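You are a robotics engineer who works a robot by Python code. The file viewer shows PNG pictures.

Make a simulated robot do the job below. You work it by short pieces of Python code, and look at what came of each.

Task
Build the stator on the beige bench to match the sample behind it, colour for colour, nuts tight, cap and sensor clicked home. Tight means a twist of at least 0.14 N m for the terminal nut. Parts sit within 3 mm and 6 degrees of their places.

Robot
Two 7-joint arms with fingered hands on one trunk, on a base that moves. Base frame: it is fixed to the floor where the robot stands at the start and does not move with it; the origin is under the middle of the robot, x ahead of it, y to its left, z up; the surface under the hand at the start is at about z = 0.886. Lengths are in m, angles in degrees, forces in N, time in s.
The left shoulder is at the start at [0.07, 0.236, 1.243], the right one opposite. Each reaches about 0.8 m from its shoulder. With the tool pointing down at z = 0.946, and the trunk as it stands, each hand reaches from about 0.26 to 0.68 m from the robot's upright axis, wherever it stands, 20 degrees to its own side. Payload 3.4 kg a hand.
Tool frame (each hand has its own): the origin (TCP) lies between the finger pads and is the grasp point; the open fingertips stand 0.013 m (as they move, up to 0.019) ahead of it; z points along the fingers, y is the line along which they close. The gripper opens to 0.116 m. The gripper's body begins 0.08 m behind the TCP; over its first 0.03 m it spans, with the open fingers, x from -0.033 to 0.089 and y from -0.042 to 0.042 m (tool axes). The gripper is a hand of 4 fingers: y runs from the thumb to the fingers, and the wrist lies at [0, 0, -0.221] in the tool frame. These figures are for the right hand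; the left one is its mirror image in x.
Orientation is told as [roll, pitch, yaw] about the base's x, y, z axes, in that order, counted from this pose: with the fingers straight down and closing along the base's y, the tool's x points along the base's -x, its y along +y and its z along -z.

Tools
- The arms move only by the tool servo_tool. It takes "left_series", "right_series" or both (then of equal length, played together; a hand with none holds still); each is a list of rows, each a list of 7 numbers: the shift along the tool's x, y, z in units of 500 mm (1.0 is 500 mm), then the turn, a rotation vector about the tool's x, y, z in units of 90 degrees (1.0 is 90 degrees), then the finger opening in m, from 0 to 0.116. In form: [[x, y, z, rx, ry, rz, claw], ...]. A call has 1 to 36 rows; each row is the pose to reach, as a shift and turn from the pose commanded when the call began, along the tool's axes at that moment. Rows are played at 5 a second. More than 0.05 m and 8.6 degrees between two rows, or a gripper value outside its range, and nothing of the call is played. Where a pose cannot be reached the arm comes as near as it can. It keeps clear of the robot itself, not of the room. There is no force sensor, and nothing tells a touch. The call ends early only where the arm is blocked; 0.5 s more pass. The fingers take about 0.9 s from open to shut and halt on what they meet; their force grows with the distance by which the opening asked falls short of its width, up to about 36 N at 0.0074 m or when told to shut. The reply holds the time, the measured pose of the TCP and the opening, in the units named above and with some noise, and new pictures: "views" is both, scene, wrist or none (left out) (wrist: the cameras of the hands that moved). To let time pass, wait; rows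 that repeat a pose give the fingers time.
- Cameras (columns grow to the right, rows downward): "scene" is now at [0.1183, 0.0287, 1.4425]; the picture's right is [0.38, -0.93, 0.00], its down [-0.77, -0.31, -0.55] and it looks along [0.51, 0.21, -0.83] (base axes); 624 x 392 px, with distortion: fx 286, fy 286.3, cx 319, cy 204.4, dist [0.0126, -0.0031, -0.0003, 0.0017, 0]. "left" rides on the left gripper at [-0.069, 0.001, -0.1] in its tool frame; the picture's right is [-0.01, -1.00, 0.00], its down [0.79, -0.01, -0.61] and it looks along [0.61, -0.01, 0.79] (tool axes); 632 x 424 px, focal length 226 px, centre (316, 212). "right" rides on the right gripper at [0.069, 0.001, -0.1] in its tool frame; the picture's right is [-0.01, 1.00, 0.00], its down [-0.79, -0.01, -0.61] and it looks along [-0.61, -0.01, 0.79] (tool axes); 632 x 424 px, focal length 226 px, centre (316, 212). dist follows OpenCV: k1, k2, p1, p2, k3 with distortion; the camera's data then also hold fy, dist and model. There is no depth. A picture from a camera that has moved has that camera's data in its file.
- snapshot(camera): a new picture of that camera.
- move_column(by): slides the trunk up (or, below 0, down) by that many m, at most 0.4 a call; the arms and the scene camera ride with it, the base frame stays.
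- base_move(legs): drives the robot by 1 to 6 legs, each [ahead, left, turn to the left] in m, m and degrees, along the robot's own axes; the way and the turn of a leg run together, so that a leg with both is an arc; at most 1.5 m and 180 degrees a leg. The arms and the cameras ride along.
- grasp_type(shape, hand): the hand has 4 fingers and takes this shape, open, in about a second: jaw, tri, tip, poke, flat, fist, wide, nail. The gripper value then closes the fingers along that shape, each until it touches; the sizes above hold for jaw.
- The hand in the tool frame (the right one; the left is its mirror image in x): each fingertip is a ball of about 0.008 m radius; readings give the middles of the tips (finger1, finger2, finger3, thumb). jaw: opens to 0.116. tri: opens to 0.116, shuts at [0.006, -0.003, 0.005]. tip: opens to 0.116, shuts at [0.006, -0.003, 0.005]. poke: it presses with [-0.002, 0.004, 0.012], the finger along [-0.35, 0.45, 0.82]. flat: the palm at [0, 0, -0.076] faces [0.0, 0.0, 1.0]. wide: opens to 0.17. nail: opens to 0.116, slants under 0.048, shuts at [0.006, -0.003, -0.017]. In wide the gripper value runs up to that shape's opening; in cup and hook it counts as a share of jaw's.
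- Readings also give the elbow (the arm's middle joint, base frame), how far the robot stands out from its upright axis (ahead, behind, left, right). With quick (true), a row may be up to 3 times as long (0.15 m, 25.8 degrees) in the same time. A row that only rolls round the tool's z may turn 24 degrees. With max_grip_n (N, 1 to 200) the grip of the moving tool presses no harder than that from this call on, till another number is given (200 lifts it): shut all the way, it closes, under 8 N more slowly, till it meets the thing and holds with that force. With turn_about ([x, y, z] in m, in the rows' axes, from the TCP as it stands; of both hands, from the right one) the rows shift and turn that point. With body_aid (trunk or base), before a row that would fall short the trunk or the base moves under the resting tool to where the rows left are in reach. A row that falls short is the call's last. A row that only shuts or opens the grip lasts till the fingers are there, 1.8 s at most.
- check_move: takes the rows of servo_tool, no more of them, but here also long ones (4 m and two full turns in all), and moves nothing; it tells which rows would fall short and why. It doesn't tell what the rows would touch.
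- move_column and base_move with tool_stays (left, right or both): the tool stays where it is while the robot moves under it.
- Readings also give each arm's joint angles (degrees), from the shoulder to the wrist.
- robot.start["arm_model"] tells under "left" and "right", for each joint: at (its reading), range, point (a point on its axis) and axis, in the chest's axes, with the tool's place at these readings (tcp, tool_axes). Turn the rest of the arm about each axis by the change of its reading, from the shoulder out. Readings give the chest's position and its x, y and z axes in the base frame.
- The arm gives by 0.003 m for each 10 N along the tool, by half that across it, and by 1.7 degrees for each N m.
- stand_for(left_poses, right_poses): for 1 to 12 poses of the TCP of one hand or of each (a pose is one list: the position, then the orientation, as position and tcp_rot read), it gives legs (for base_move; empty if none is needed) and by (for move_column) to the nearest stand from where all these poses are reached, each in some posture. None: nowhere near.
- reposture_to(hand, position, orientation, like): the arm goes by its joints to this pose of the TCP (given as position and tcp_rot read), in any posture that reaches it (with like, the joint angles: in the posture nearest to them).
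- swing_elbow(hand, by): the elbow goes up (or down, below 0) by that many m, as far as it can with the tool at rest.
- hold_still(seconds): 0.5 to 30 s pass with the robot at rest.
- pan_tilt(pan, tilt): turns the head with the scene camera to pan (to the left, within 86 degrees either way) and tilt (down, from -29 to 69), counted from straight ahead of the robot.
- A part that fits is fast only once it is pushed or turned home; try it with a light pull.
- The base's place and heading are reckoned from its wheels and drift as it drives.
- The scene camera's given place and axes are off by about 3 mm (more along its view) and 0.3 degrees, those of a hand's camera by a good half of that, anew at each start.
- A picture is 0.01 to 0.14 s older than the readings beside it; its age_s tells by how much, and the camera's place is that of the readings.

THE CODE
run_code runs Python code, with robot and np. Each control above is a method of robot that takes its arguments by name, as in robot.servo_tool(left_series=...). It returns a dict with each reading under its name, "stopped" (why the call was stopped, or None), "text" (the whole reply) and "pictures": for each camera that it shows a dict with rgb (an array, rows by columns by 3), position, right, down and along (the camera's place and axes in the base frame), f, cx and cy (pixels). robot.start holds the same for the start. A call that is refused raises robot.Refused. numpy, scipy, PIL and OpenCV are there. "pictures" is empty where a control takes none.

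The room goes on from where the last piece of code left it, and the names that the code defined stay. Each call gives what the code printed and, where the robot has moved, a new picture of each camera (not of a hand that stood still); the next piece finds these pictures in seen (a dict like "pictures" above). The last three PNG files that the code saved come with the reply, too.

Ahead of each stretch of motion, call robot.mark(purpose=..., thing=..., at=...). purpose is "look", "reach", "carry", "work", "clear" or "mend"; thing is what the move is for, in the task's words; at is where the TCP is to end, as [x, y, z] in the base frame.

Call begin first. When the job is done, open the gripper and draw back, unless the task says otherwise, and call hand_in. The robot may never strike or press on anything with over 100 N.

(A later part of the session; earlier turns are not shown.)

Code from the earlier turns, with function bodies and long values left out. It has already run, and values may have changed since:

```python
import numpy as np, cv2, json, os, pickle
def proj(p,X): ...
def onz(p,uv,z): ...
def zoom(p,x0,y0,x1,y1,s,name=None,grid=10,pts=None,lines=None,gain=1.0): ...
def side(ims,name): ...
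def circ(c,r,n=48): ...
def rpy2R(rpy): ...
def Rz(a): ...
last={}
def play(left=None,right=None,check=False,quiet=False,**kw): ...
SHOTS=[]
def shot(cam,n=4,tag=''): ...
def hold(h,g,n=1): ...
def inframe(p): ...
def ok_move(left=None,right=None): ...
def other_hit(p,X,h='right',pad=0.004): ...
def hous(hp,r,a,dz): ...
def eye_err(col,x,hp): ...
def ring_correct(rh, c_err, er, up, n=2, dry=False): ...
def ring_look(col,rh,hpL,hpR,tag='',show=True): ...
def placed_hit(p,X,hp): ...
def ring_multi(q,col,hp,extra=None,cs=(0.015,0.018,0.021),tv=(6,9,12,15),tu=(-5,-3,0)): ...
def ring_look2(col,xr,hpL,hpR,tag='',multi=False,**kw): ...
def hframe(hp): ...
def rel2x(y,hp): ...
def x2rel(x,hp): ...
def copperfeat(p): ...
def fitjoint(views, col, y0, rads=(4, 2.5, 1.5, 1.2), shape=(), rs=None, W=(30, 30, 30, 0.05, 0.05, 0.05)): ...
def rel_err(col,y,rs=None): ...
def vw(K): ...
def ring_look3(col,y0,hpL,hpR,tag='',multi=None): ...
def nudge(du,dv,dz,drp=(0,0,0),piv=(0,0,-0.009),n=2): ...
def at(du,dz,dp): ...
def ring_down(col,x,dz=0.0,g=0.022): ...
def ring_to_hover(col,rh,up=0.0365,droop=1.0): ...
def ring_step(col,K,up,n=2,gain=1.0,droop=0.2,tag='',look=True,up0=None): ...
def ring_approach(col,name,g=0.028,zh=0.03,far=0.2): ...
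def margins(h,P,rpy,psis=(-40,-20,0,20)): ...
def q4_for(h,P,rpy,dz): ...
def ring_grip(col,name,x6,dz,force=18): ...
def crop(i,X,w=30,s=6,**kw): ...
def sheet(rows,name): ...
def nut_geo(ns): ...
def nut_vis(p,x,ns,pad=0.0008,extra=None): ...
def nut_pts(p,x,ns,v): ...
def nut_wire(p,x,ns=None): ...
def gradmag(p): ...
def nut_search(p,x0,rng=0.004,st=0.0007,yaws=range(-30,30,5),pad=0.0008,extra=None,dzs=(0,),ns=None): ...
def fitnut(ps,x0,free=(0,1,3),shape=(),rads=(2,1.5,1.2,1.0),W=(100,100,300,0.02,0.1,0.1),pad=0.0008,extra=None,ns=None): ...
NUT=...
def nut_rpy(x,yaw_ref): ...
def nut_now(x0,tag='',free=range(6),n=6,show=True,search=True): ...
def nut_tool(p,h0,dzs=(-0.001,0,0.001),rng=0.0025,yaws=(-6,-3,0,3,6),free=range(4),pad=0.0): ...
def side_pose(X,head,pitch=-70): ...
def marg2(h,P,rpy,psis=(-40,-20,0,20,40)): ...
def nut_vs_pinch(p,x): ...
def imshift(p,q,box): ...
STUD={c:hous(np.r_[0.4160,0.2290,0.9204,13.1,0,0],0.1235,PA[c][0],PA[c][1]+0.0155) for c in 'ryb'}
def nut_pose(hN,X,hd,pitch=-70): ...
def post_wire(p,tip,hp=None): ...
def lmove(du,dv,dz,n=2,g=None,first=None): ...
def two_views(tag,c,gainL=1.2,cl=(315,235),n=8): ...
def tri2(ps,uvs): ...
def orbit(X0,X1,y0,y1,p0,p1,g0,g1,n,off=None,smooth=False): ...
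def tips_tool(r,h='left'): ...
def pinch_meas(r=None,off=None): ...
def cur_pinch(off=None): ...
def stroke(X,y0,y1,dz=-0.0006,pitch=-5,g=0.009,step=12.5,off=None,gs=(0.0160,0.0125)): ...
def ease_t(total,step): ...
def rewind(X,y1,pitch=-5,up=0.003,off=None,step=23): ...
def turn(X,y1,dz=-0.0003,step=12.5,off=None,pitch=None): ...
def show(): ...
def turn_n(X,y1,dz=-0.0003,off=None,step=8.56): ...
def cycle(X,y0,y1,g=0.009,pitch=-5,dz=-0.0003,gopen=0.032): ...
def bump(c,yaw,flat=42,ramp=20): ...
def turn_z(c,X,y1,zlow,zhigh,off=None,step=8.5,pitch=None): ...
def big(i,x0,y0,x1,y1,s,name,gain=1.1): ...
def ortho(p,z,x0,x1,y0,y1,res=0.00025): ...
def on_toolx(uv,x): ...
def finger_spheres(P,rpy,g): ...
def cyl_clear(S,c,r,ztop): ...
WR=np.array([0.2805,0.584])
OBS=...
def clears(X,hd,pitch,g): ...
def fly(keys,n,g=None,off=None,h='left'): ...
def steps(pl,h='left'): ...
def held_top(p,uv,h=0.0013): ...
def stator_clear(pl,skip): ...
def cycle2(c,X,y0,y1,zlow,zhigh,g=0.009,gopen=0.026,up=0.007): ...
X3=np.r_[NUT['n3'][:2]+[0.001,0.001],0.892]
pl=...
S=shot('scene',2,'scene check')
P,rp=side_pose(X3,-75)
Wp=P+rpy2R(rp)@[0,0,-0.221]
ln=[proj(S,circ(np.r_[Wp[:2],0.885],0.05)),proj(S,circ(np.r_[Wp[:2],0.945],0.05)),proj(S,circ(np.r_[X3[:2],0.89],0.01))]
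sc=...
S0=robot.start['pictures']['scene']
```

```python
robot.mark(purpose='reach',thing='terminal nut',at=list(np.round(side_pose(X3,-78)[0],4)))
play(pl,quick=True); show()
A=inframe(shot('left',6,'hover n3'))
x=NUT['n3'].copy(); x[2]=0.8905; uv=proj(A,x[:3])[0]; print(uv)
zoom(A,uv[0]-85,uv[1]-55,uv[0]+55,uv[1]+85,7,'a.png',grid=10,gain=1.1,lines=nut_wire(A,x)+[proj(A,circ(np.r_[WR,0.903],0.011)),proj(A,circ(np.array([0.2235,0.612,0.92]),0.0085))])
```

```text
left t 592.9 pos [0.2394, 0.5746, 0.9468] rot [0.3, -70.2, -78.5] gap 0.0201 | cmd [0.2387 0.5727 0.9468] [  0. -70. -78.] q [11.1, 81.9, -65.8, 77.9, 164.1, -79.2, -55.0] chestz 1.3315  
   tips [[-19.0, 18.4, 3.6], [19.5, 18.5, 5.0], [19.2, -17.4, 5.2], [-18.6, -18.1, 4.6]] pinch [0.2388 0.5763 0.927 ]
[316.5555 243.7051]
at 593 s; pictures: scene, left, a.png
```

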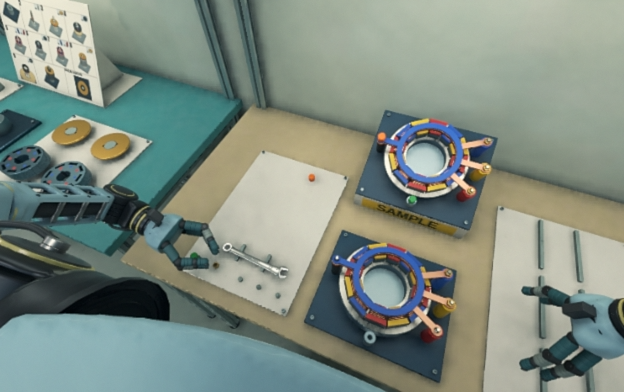

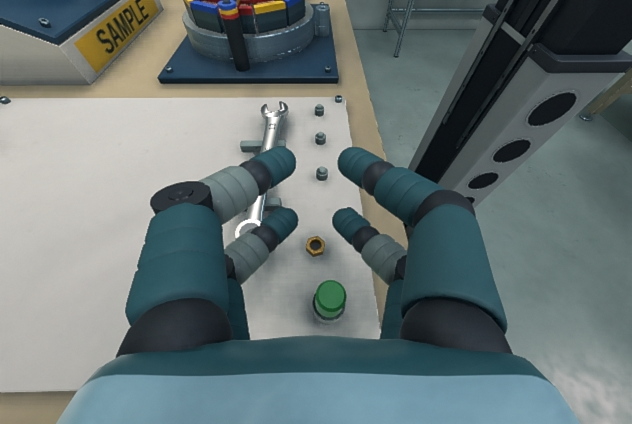

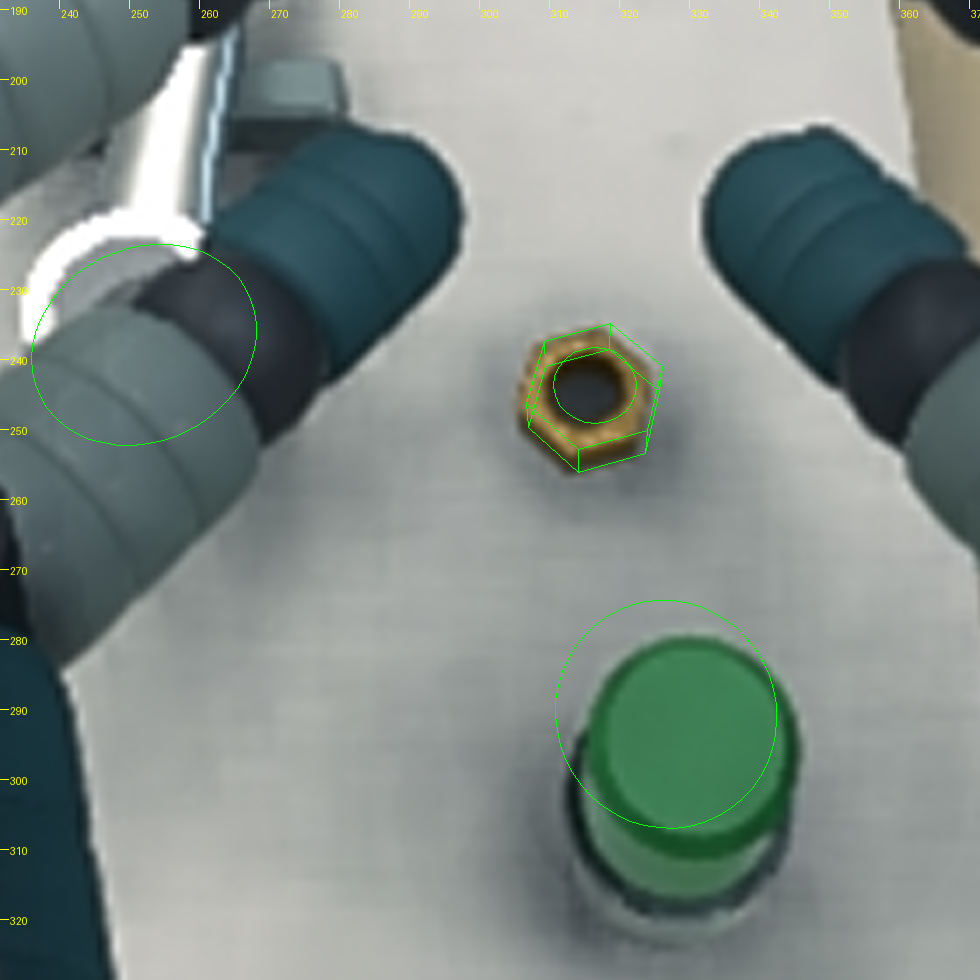

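```python
Rg=tri2([A,inframe(SHOTS[170]) if False else SHOTS[170]],[(249.5,232.3),(274.3,294.2)]); print('ring top',Rg)
Xn=np.ravel(onz(A,(315.6,244.1),0.8908)); print('nut',Xn)
for z in (0.915,0.92,0.925): 
    c=np.ravel(onz(A,(330,293.3),z)); print(z,c,np.linalg.norm(np.ravel(onz(A,(344,293.3),z))-c))
OBS['ring']=[(Rg[:2],0.011,Rg[2])]; OBS['sensor']=[(np.ravel(onz(A,(330,293.3),0.922))[:2],0.0085,0.925)]
X3=np.r_[Xn[:2],0.892]
for hd in (-76,-80,-84,-88):
    print(hd,clears(X3,hd,-70,0.018)[0],clears(X3,hd,-70,0.010)[0])
print(last["left joints allow a turn about the tool's z of"])
```

```text
ring top [0.2843 0.581  0.9025]
nut [0.2376 0.5741 0.8908]
0.915 [0.2214 0.6121 0.915 ] 0.007787966568592787
0.92 [0.2215 0.6132 0.92  ] 0.007488327786806762
0.925 [0.2216 0.6144 0.925 ] 0.007188689005020659
-76 {'ring': 7.6, 'shank': 11.5} {'ring': 10.1, 'sensor': 10.2}
-80 {'ring': 5.9, 'shank': 10.2, 'sensor': 9.6} {'ring': 8.3, 'sensor': 7.3}
-84 {'ring': 3.9, 'shank': 8.6, 'sensor': 6.6} {'ring': 6.4, 'shank': 11.1, 'sensor': 4.5}
-88 {'ring': 2.0, 'shank': 6.8, 'sensor': 3.7} {'ring': 4.2, 'shank': 9.2, 'sensor': 1.6}
[120.0, -220.0]
at 593 s; pictures: none, as the robot has not moved
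```

```python
X3=np.r_[Xn[:2]+[0.0003,0.0007],0.8915]
pl=orbit(cur_pinch(),X3,-78,-83,-70,-70,0.020,0.020,6,smooth=True); ok_move(pl); play(pl); show()
A=inframe(shot('left',6,'low n3')); zoom(A,265,185,365,285,9,'a.png',grid=10,gain=1.1)
```

```text
left t 594.7 pos [0.2385, 0.5722, 0.913] rot [0.1, -69.9, -82.9] gap 0.0201 | cmd [0.2384 0.573  0.9113] [  0. -70. -83.] q [13.8, 72.7, -65.7, 67.4, 156.2, -83.9, -55.0] chestz 1.3316  
   tips [[-19.0, 18.4, 3.6], [19.5, 18.5, 5.0], [19.2, -17.4, 5.2], [-18.6, -18.1, 4.6]] pinch [0.238  0.5741 0.8933]
at 595 s; pictures: scene, left, a.png
```

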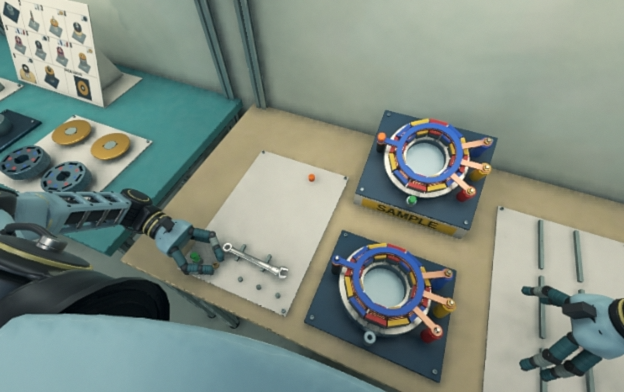

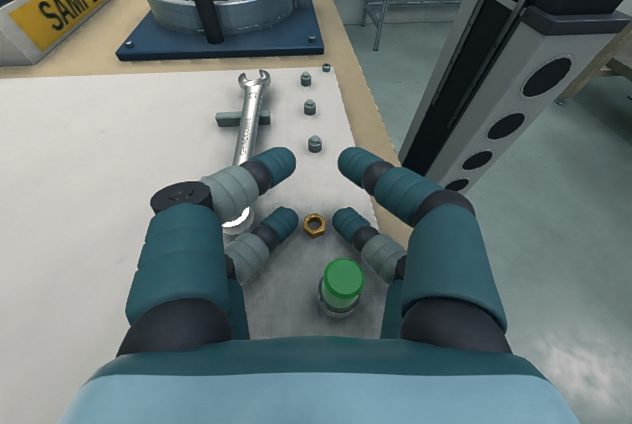

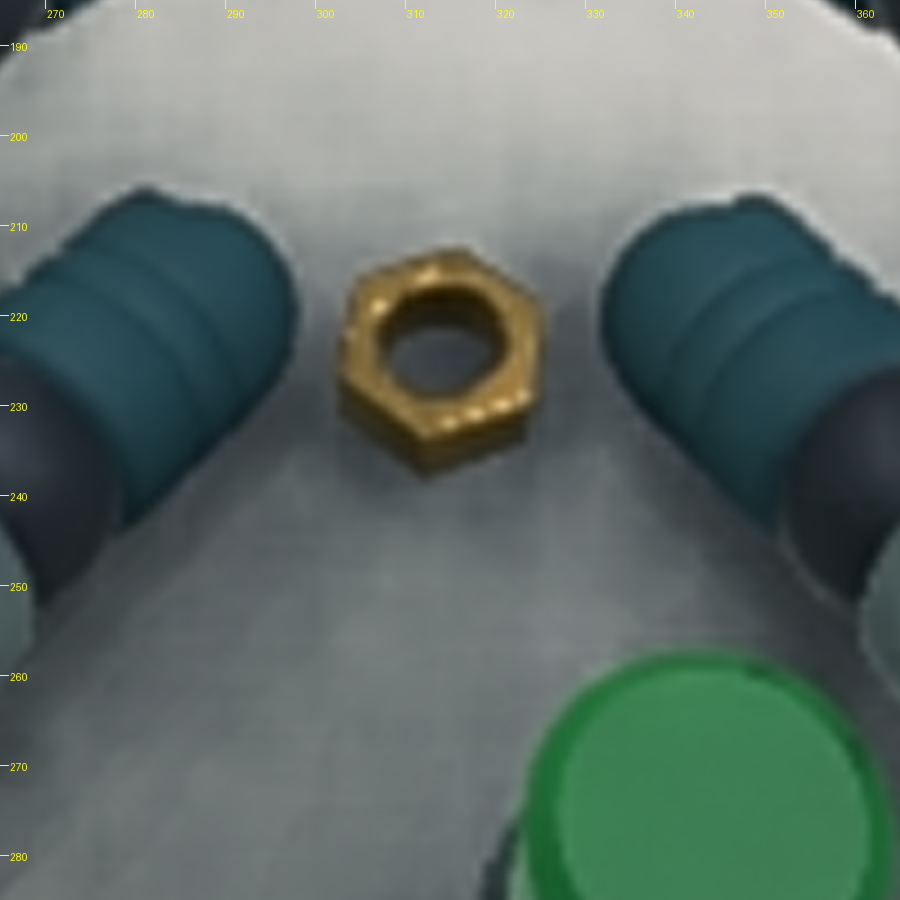

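```python
X3b=X3-0.0012*Rz(-83)[:,0]+[0,0,0.0005]
pl=orbit(X3,X3b,-83,-85,-70,-70,0.020,0.020,1)+[(side_pose(X3b,-85)[0],np.array([0,-70.,-85]),0.010)]; play(pl,max_grip_n=5,quiet=True); show()
A0=inframe(shot('left',6,'light n3')); side([zoom(A0,285,190,345,255,12,grid=10,gain=1.1)],'a.png')
```

```text
tips [[-19.0, 6.8, 1.6], [19.9, 12.9, 4.1], [19.8, -11.9, 3.3], [-19.5, -8.7, 2.6]] pinch [0.2375 0.5756 0.8939]
at 596 s; pictures: scene, left, a.png
```

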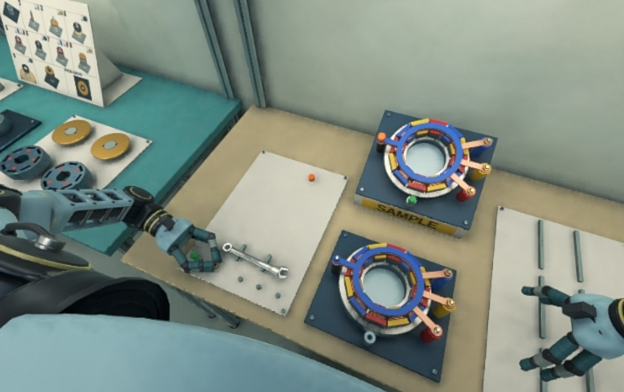

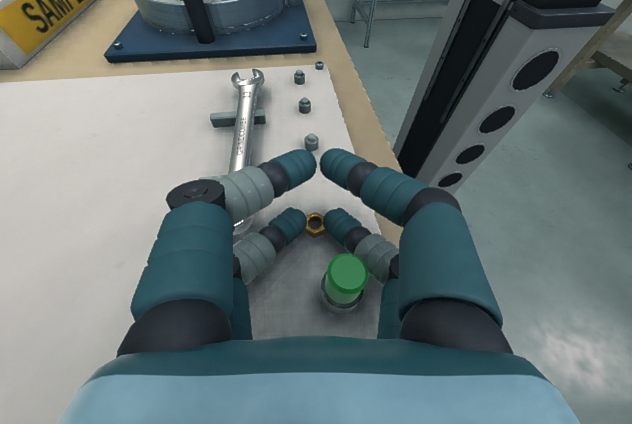

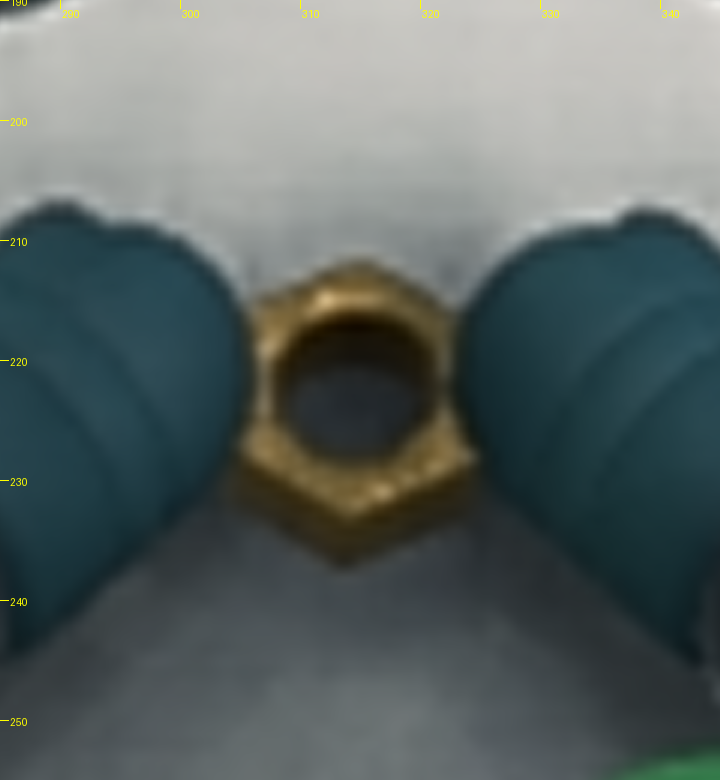

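```python
robot.mark(purpose='carry',thing='terminal nut',at=list(np.round(side_pose(STUD['r']+[0,0,0.006],-88)[0],4)))
Xu=cur_pinch(); pl=orbit(Xu,Xu+[0,0,0.003],-85,-85,-70,-70,0.010,0.010,3)+orbit(Xu+[0,0,0.003],Xu+[0,0,0.011],-85,-84,-70,-70,0.010,0.010,3); play(pl,max_grip_n=2.5); show()
A=inframe(shot('left',8,'lifted n3')); side([zoom(A0,285,190,345,255,10,grid=10,gain=1.1),zoom(A,285,190,345,255,10,grid=10,gain=1.1)],'a.png')
```

```text
left t 597.4 pos [0.2389, 0.5759, 0.9238] rot [-0.4, -69.8, -83.7] gap 0.0133 | cmd [0.2382 0.5742 0.9228] [  0. -70. -84.] q [14.4, 74.2, -65.2, 69.0, 155.3, -84.8, -53.8] chestz 1.3315  
   tips [[-18.9, 10.5, 4.5], [19.9, 12.9, 4.1], [18.5, -13.2, 3.8], [-19.0, -13.5, 3.4]] pinch [0.2384 0.5778 0.9041]
at 597 s; pictures: scene, left, a.png
```

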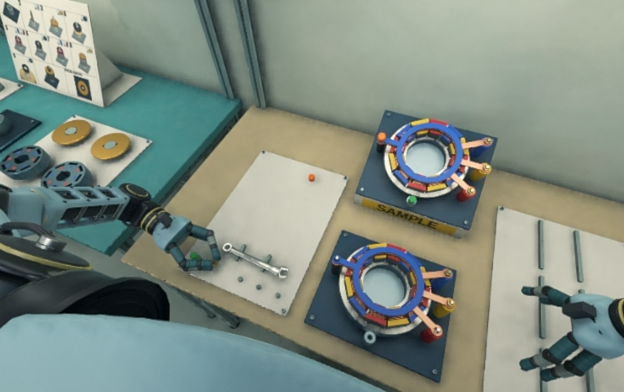

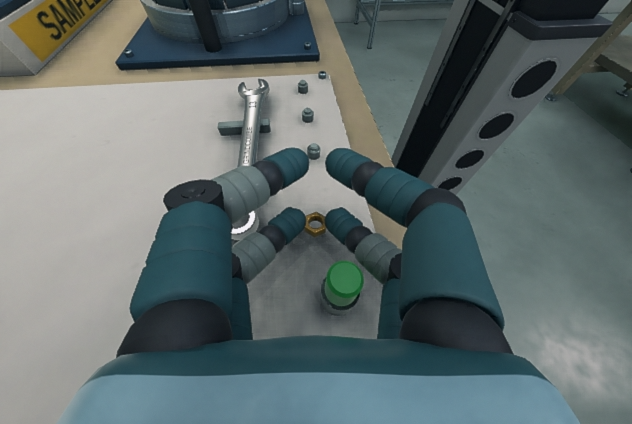

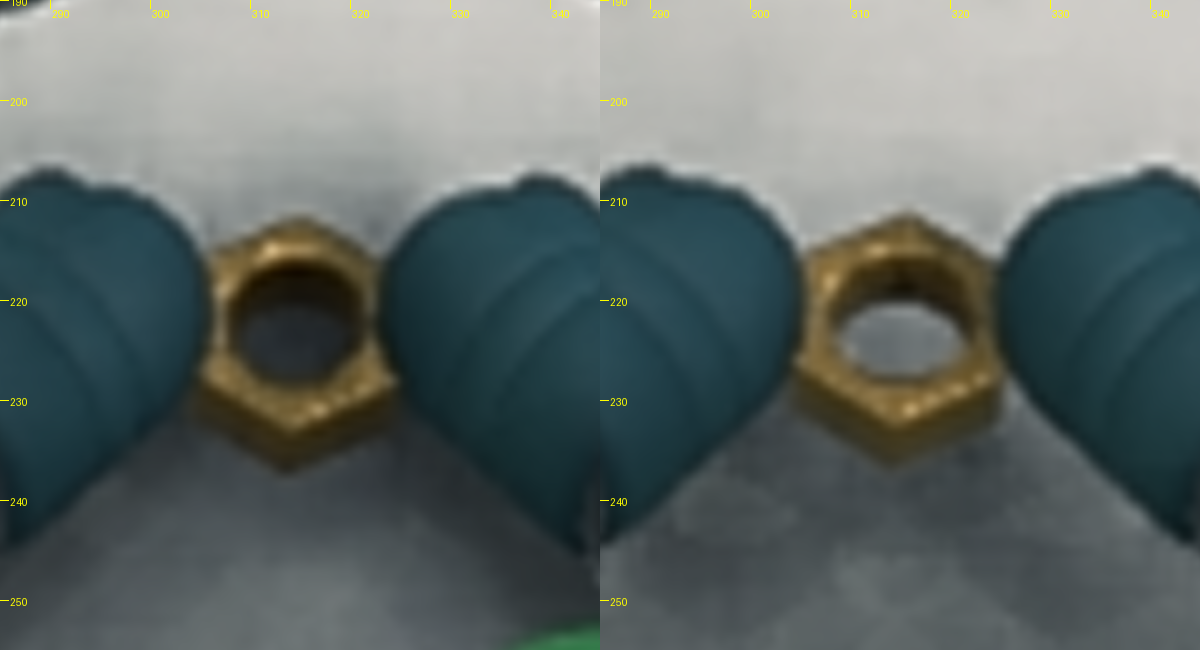

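```python
pl=fly([(0.35,cur_pinch()+[0.003,-0.012,0.04],-70,-84),(1,np.array([0.29,0.44,0.99]),-70,-84)],10); print(steps(pl)); ok_move(pl); play(pl); show()
A1=inframe(shot('left',8,'n3 up')); side([zoom(A,285,190,345,255,10,grid=10,gain=1.1),zoom(A1,285,190,345,255,10,grid=10,gain=1.1)],'a.png')
for hd in (-85,-90,-95,-100,-105,-110):
    P,rp=side_pose(STUD['r']+[0,0,0.001],hd); print(hd,[ (m[0],m[2]) for m in marg2('left',P,rp)],stator_clear([(P,rp,0.028)],'r'))
```

```text
(np.float64(0.0329), np.float64(0.0))
left t 600.1 pos [0.2894, 0.4371, 1.0121] rot [-0.4, -69.8, -83.7] gap 0.0137 | cmd [0.2905 0.4382 1.0098] [  0. -70. -84.] q [15.5, 85.3, -60.3, 109.7, 154.5, -59.1, -34.5] chestz 1.3315  
   tips [[-18.9, 10.5, 4.5], [19.9, 12.9, 4.1], [18.5, -13.2, 3.8], [-19.0, -13.5, 3.4]] pinch [0.2889 0.439  0.9924]
-85 [(-40, 41), (-20, 41), (0, -13), (20, 16), (40, 2)] {'y': 19.1, 'b': 54.6, 'ring': 8.3}
-90 [(-40, 45), (-20, 41), (0, -3), (20, 17), (40, 3)] {'y': 17.8, 'b': 50.0, 'ring': 9.4}
-95 [(-40, 47), (-20, 38), (0, 3), (20, 10), (40, 4)] {'y': 15.5, 'b': 45.8, 'ring': 10.9}
-100 [(-40, 44), (-20, 36), (0, 7), (20, -1), (40, 5)] {'y': 13.0, 'b': 42.1, 'ring': 12.3}
-105 [(-40, 42), (-20, 35), (0, 8), (20, -8), (40, 6)] {'y': 10.6, 'b': 39.0, 'ring': 13.6}
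-110 [(-40, 39), (-20, 34), (0, 10), (20, -13), (40, 6)] {'y': 8.1, 'b': 36.6, 'ring': 12.1}
at 600 s; pictures: scene, left, a.png
```

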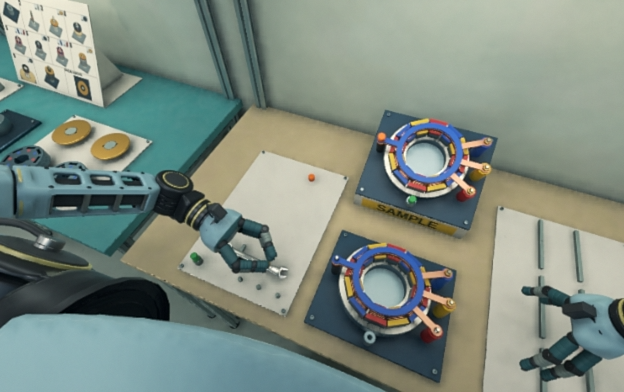

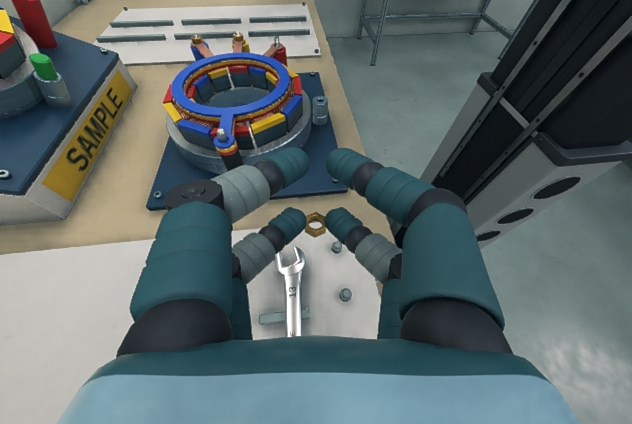

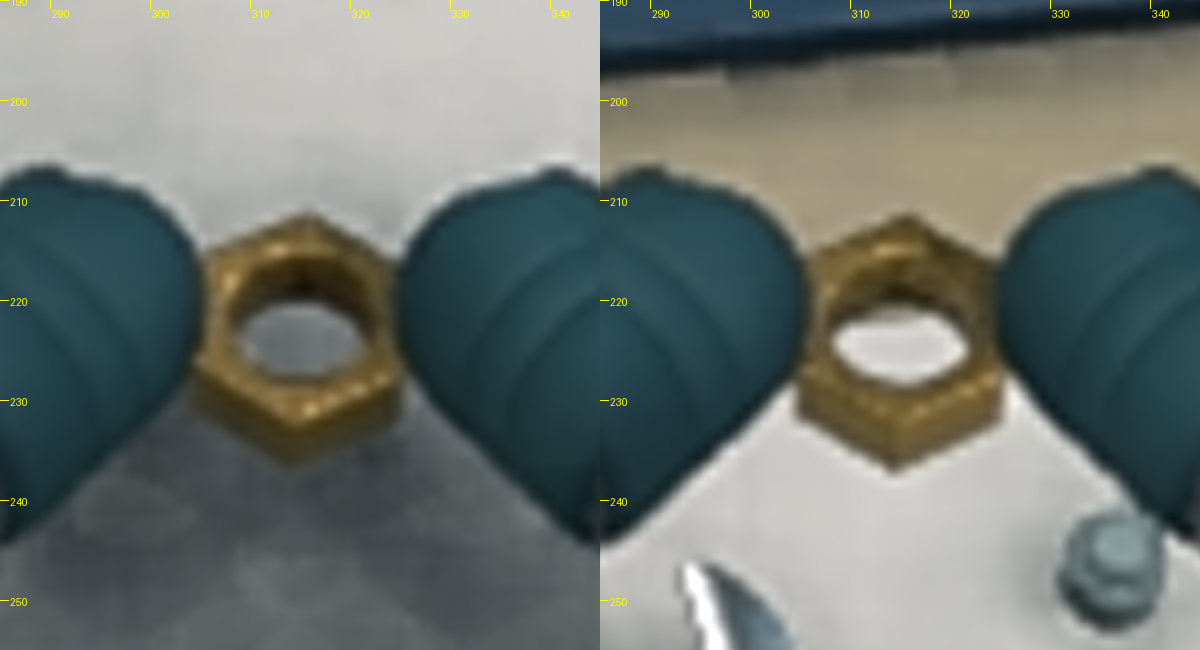

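```python
NT=held_top(A1,(315.2,222.3),0.0017); print('nut top in tool',NT)
tgt=STUD['r']+[0,0,0.0065+0.005]
pl=fly([(0.25,np.array([0.312,0.355,1.008]),-70,-84),(0.75,np.array([0.374,0.14,0.998]),-70,-85),(1,tgt,-70,-85)],18,off=NT); print(steps(pl)); ok_move(pl); play(pl); show()
A,RO=two_views('nut over red','r')
print(proj(A,STUD['r']-[0,0,0.0155]),proj(RO,STUD['r']-[0,0,0.0155]))
```

```text
nut top in tool [ 0.0211 -0.0003  0.0048]
(np.float64(0.0344), np.float64(0.19))
left t 605.0 pos [0.3857, 0.1062, 0.9946] rot [-0.3, -69.8, -84.6] gap 0.0138 | cmd [0.3848 0.107  0.995 ] [  0. -70. -85.] q [38.1, 30.0, -83.2, 104.2, 101.4, -25.6, 24.5] chestz 1.3315  
   tips [[-18.9, 10.5, 4.5], [19.9, 12.9, 4.1], [18.5, -13.2, 3.8], [-19.0, -13.5, 3.4]] pinch [0.3852 0.1081 0.9749]
[[314.9775 241.1373]] [[365.323  258.3473]]
at 605 s; pictures: scene, left, a.png
```

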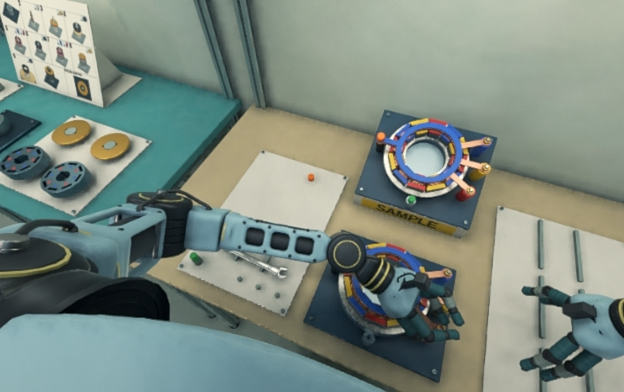

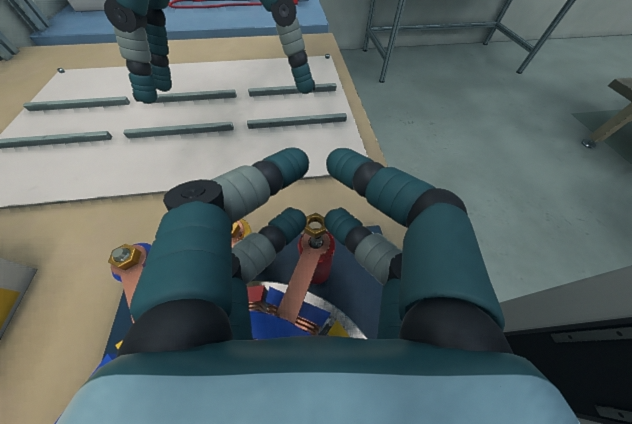

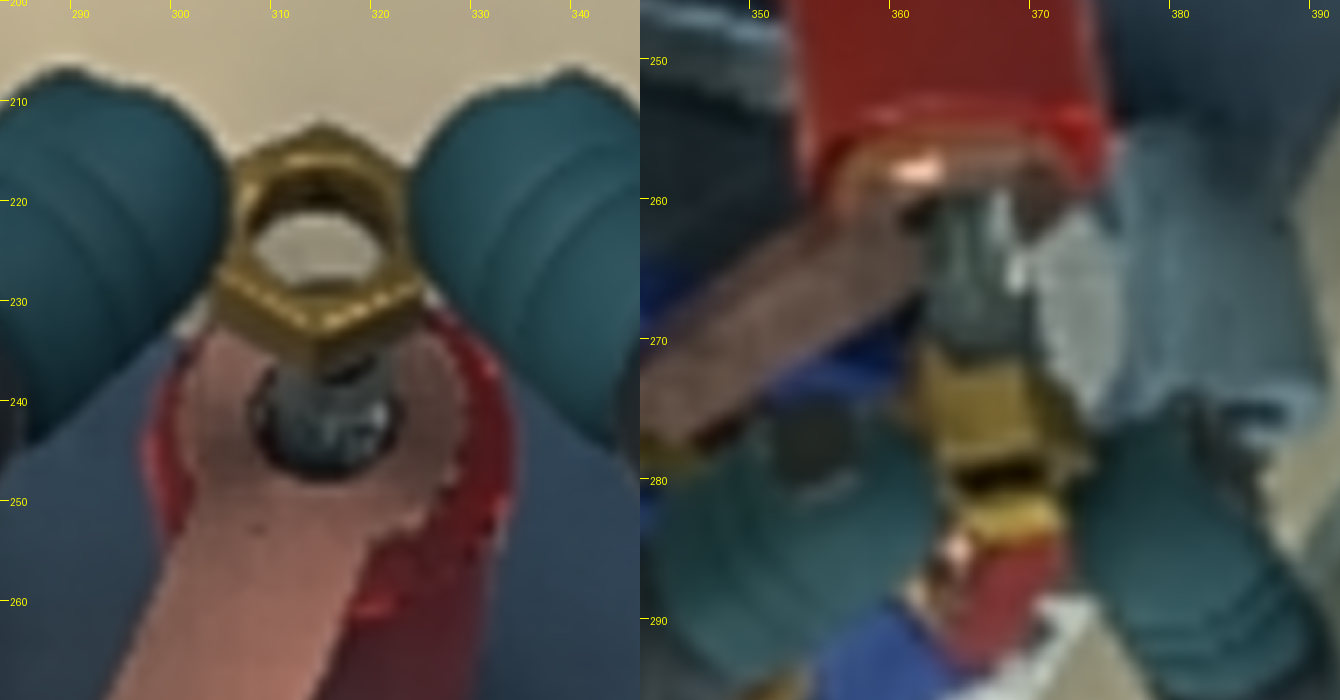

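```python
N=tri2([A,RO],[(314.9,223.2),(368.0,279.8)]); Pp=tri2([A,RO],[(316.0,244.6),(364.7,258.0)])
print(N,Pp,Rz(-13.1)@(N-Pp)*1000)
side([zoom(A,283,200,347,270,10,grid=10,gain=1.2,lines=post_wire(A,Pp+[0,0,0.0155])+[proj(A,circ(N,0.00445))]),zoom(RO,342,246,392,296,14,grid=10,gain=1.2,lines=post_wire(RO,Pp+[0,0,0.0155])+[proj(RO,circ(N,0.00445))])],'a.png')
```

```text
[0.3846 0.1098 0.9725] [0.3836 0.1117 0.945 ] [ 0.5031 -2.0541 27.5169]
at 605 s; pictures: a.png
```

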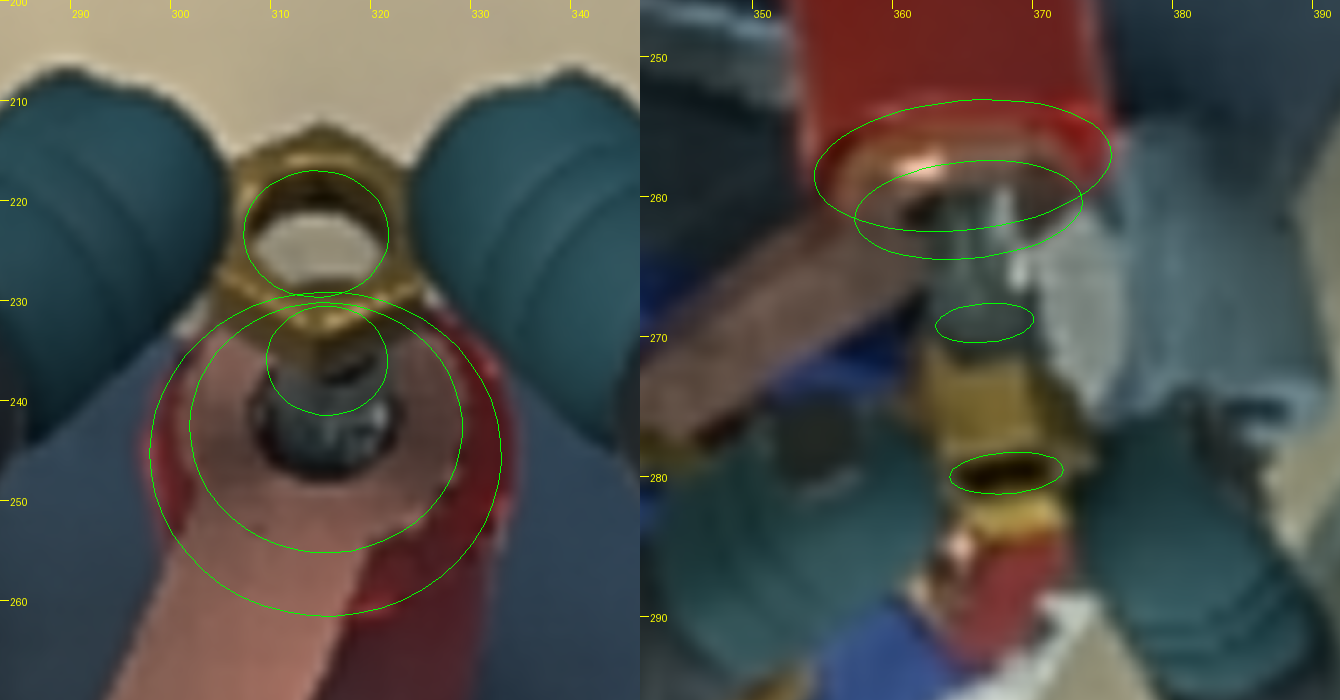

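```python
r=lmove(-0.0004,0.0014,-0.0062,n=2,first=0.35); show()
A,RO=two_views('nut on red tip','r')
```

```text
left t 606.0 pos [0.3837, 0.1077, 0.9887] rot [-0.3, -69.8, -84.6] gap 0.0138 | cmd [0.384  0.1083 0.9888] [  0. -70. -85.] q [37.0, 30.2, -82.8, 103.6, 102.1, -25.8, 22.7] chestz 1.3315  
   tips [[-18.9, 10.5, 4.5], [19.9, 12.9, 4.1], [18.5, -13.2, 3.8], [-19.0, -13.5, 3.4]] pinch [0.3832 0.1096 0.969 ]
at 606 s; pictures: scene, left, a.png
```

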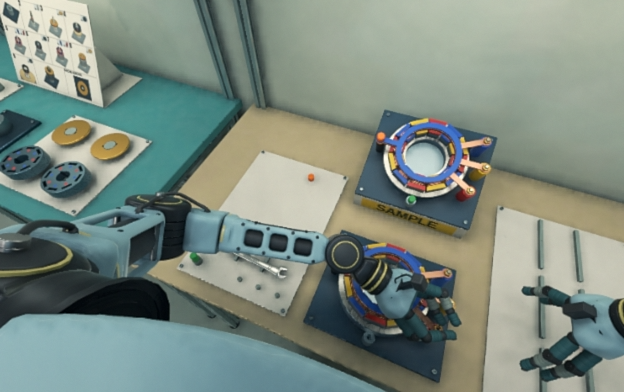

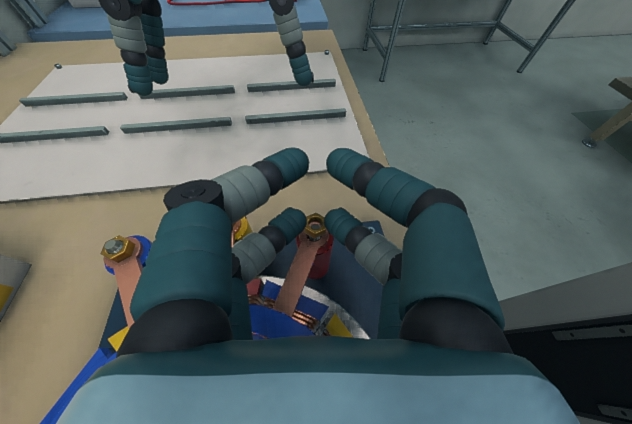

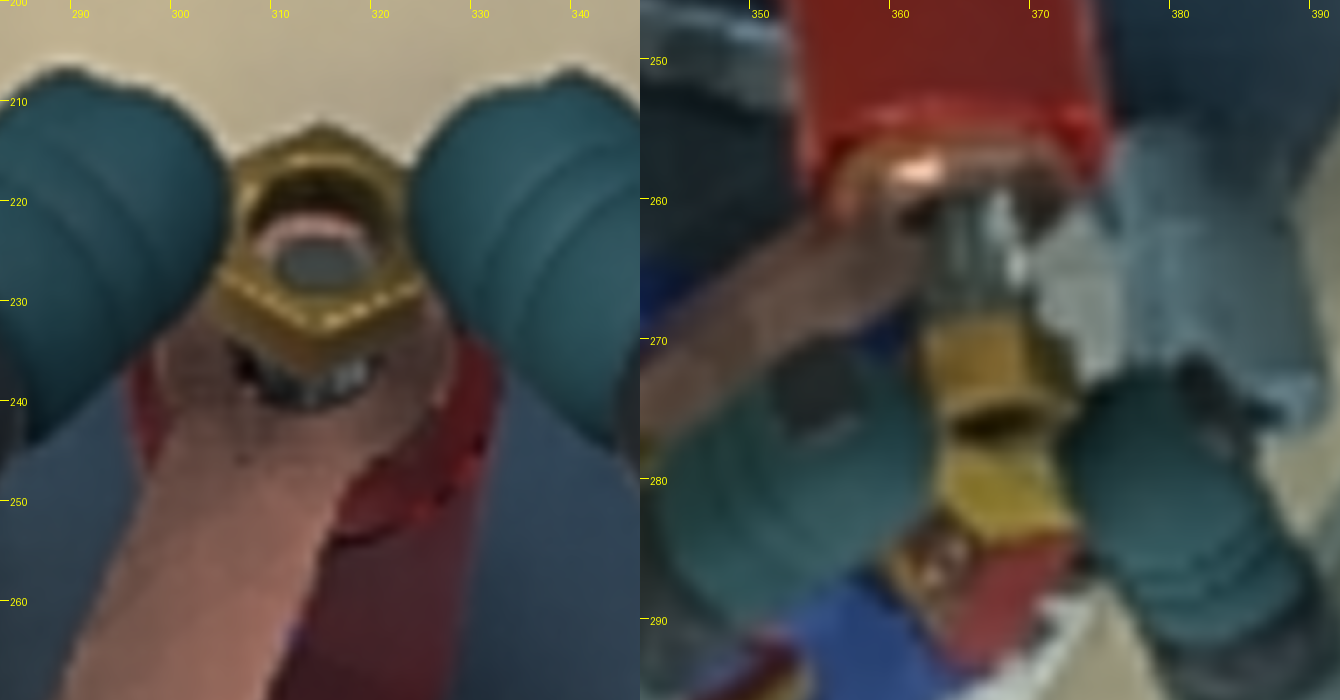

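```python
r=lmove(0.0001,-0.0009,-0.003,n=2,first=0.3); show()
A,RO=two_views('nut on red tip 2','r')
```

```text
left t 606.9 pos [0.3844, 0.1073, 0.9872] rot [-0.3, -69.8, -84.6] gap 0.0138 | cmd [0.3843 0.1075 0.9858] [  0. -70. -85.] q [36.7, 29.8, -82.7, 103.0, 102.2, -25.9, 22.2] chestz 1.3315  
   tips [[-18.9, 10.5, 4.5], [19.9, 12.9, 4.1], [18.5, -13.2, 3.8], [-19.0, -13.5, 3.4]] pinch [0.3839 0.1092 0.9675]
at 607 s; pictures: scene, a.png
```

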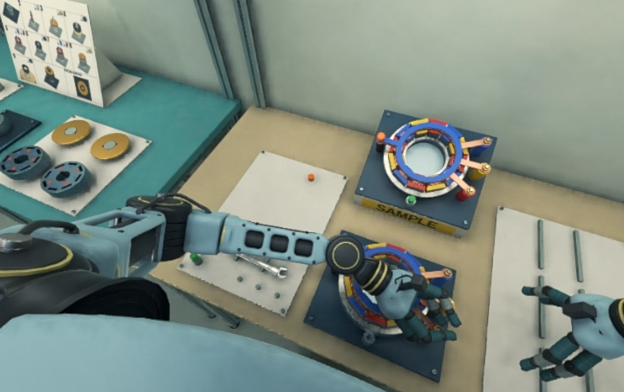

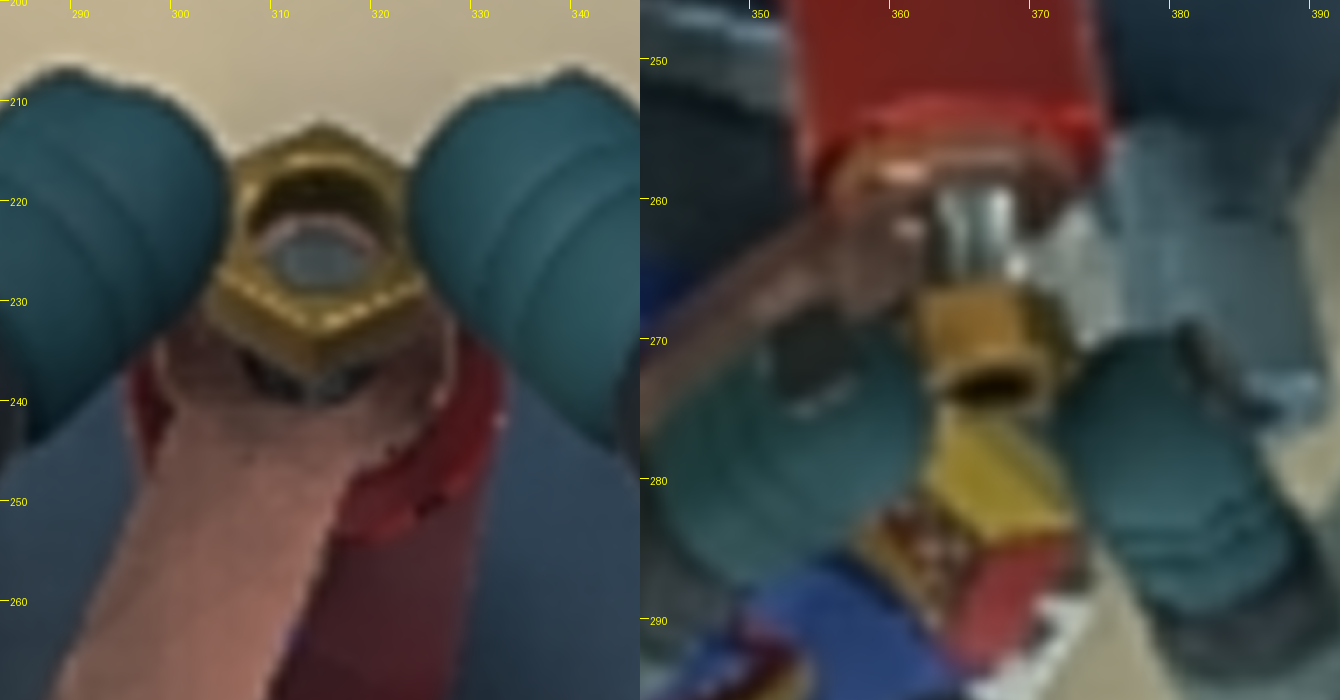

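```python
r=lmove(0.0001,-0.0005,-0.0042,n=3,first=0.2); show()
A,RO=two_views('nut on red','r')
```

```text
left t 608.3 pos [0.3848, 0.1071, 0.9822] rot [-0.2, -69.9, -84.6] gap 0.0129 | cmd [0.3846 0.107  0.9816] [  0. -70. -85.] q [36.0, 29.5, -82.3, 102.2, 102.8, -26.2, 20.9] chestz 1.3315  
   tips [[-18.9, 10.5, 4.5], [19.9, 12.9, 4.1], [18.5, -13.2, 3.8], [-19.6, -12.4, 3.2]] pinch [0.3843 0.109  0.9625]
at 608 s; pictures: scene, left, a.png
```

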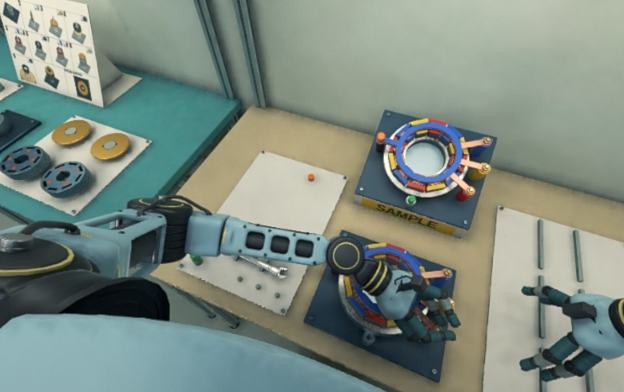

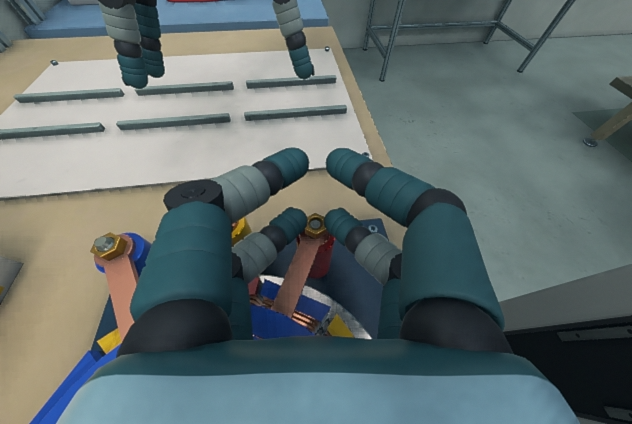

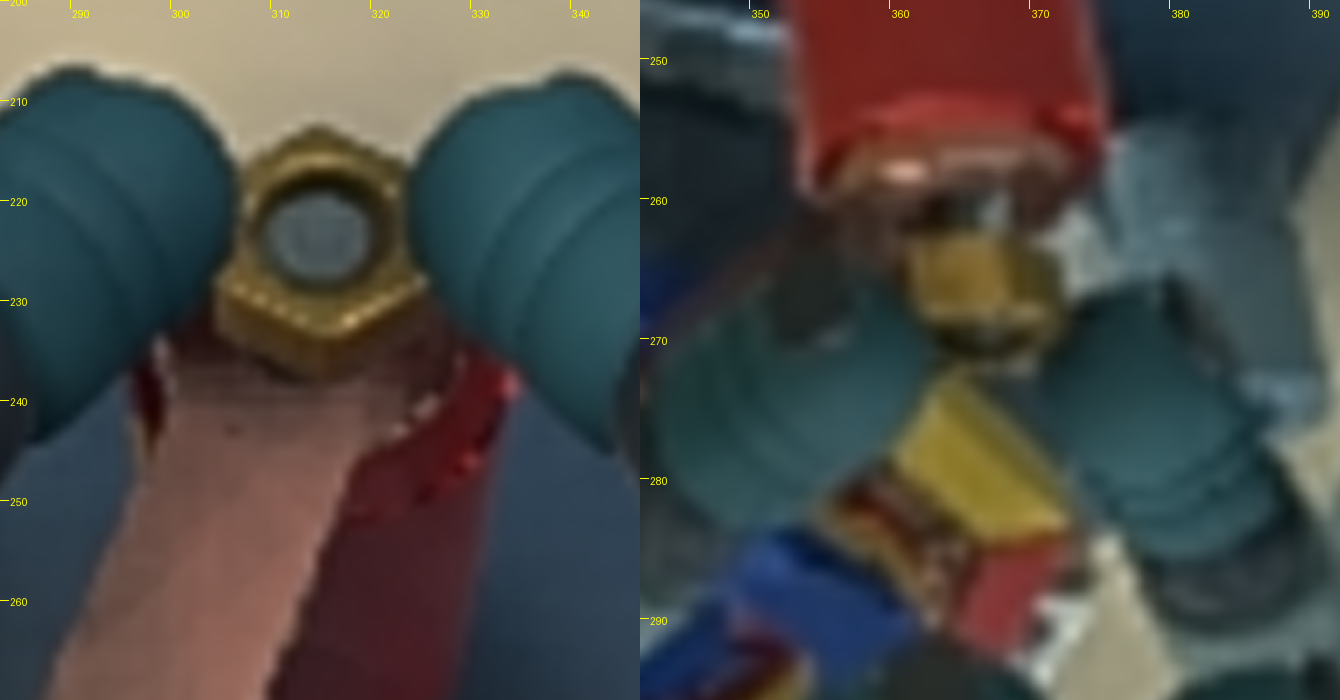

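```python
XR=np.array([0.3843,0.1098,0.9592])
robot.mark(purpose='reach',thing='terminal nut',at=list(np.round(side_pose(XR,-25,-5)[0],4)))
print(stator_clear(orbit(XR,XR-[0,0,0.002],-25,-329,-5,-5,0.009,0.009,30),'r'),stator_clear(orbit(XR+[0,0,0.005],XR+[0,0,0.005],-25,-329,-5,-5,0.026,0.026,30),'r'))
play(hold('left',0.026,1),quiet=True)
pl=fly([(0.35,XR+[0,0,0.008],-48,-68),(0.8,XR+[0,0,0.007],-12,-33),(1,XR,-5,-25)],18); print(steps(pl),stator_clear(pl,'r'))
assert min(stator_clear(pl,'r').values())>2
ok_move(pl); play(pl); show()
A,RO=two_views('around red nut','r',cl=(315,220))
```

```text
{'y': 5.5, 'b': 54.7, 'ring': 5.2} {'y': 3.5, 'b': 53.2, 'ring': 5.1}
(np.float64(0.003), np.float64(8.24)) {'y': 1.5, 'b': 51.6, 'ring': 8.4}
Traceback (most recent call last):
  File "code250", line 6, in <module>
    assert min(stator_clear(pl,'r').values())>2
           ^^^^^^^^^^^^^^^^^^^^^^^^^^^^^^^^^^^^
AssertionError
at 609 s; pictures: scene, left
```

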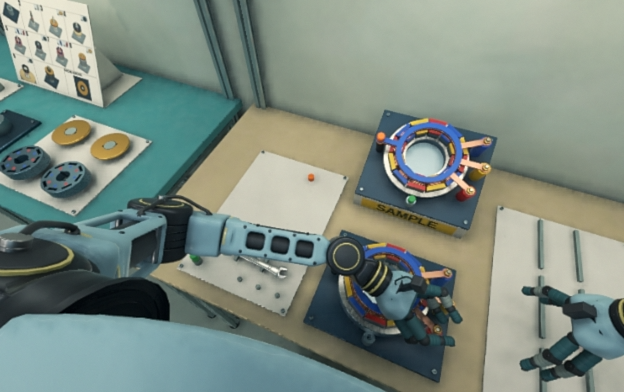

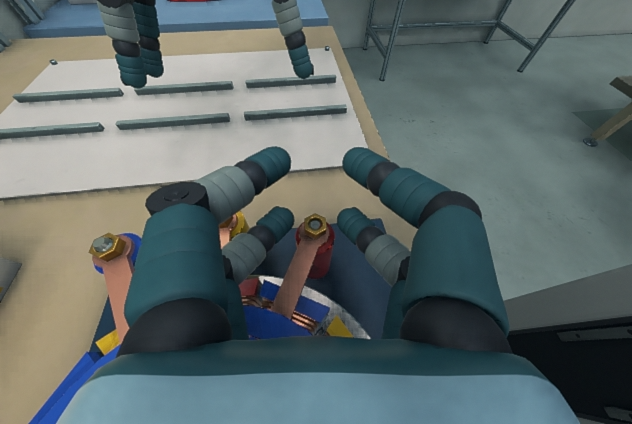

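```python
pl=[(P,rp,g if k<len(pl)-6 else 0.020) for k,(P,rp,g) in enumerate(pl)]; print(stator_clear(pl,'r'))
ok_move(pl); play(pl); show()
A,RO=two_views('around red nut','r',cl=(315,220))
```

```text
{'y': 2.2, 'b': 53.0, 'ring': 8.4}
left t 613.3 pos [0.4022, 0.102, 0.9662] rot [0.1, -4.9, -24.9] gap 0.021 | cmd [0.4014 0.1022 0.9659] [  0.  -5. -25.] q [37.5, -10.5, -74.5, 88.1, 31.1, -102.4, 133.1] chestz 1.3315  
   tips [[-18.8, 17.6, 4.1], [18.9, 17.8, 3.9], [19.1, -17.4, 4.7], [-18.9, -17.9, 3.8]] pinch [0.3851 0.1096 0.9596]
at 613 s; pictures: scene, left, a.png
```

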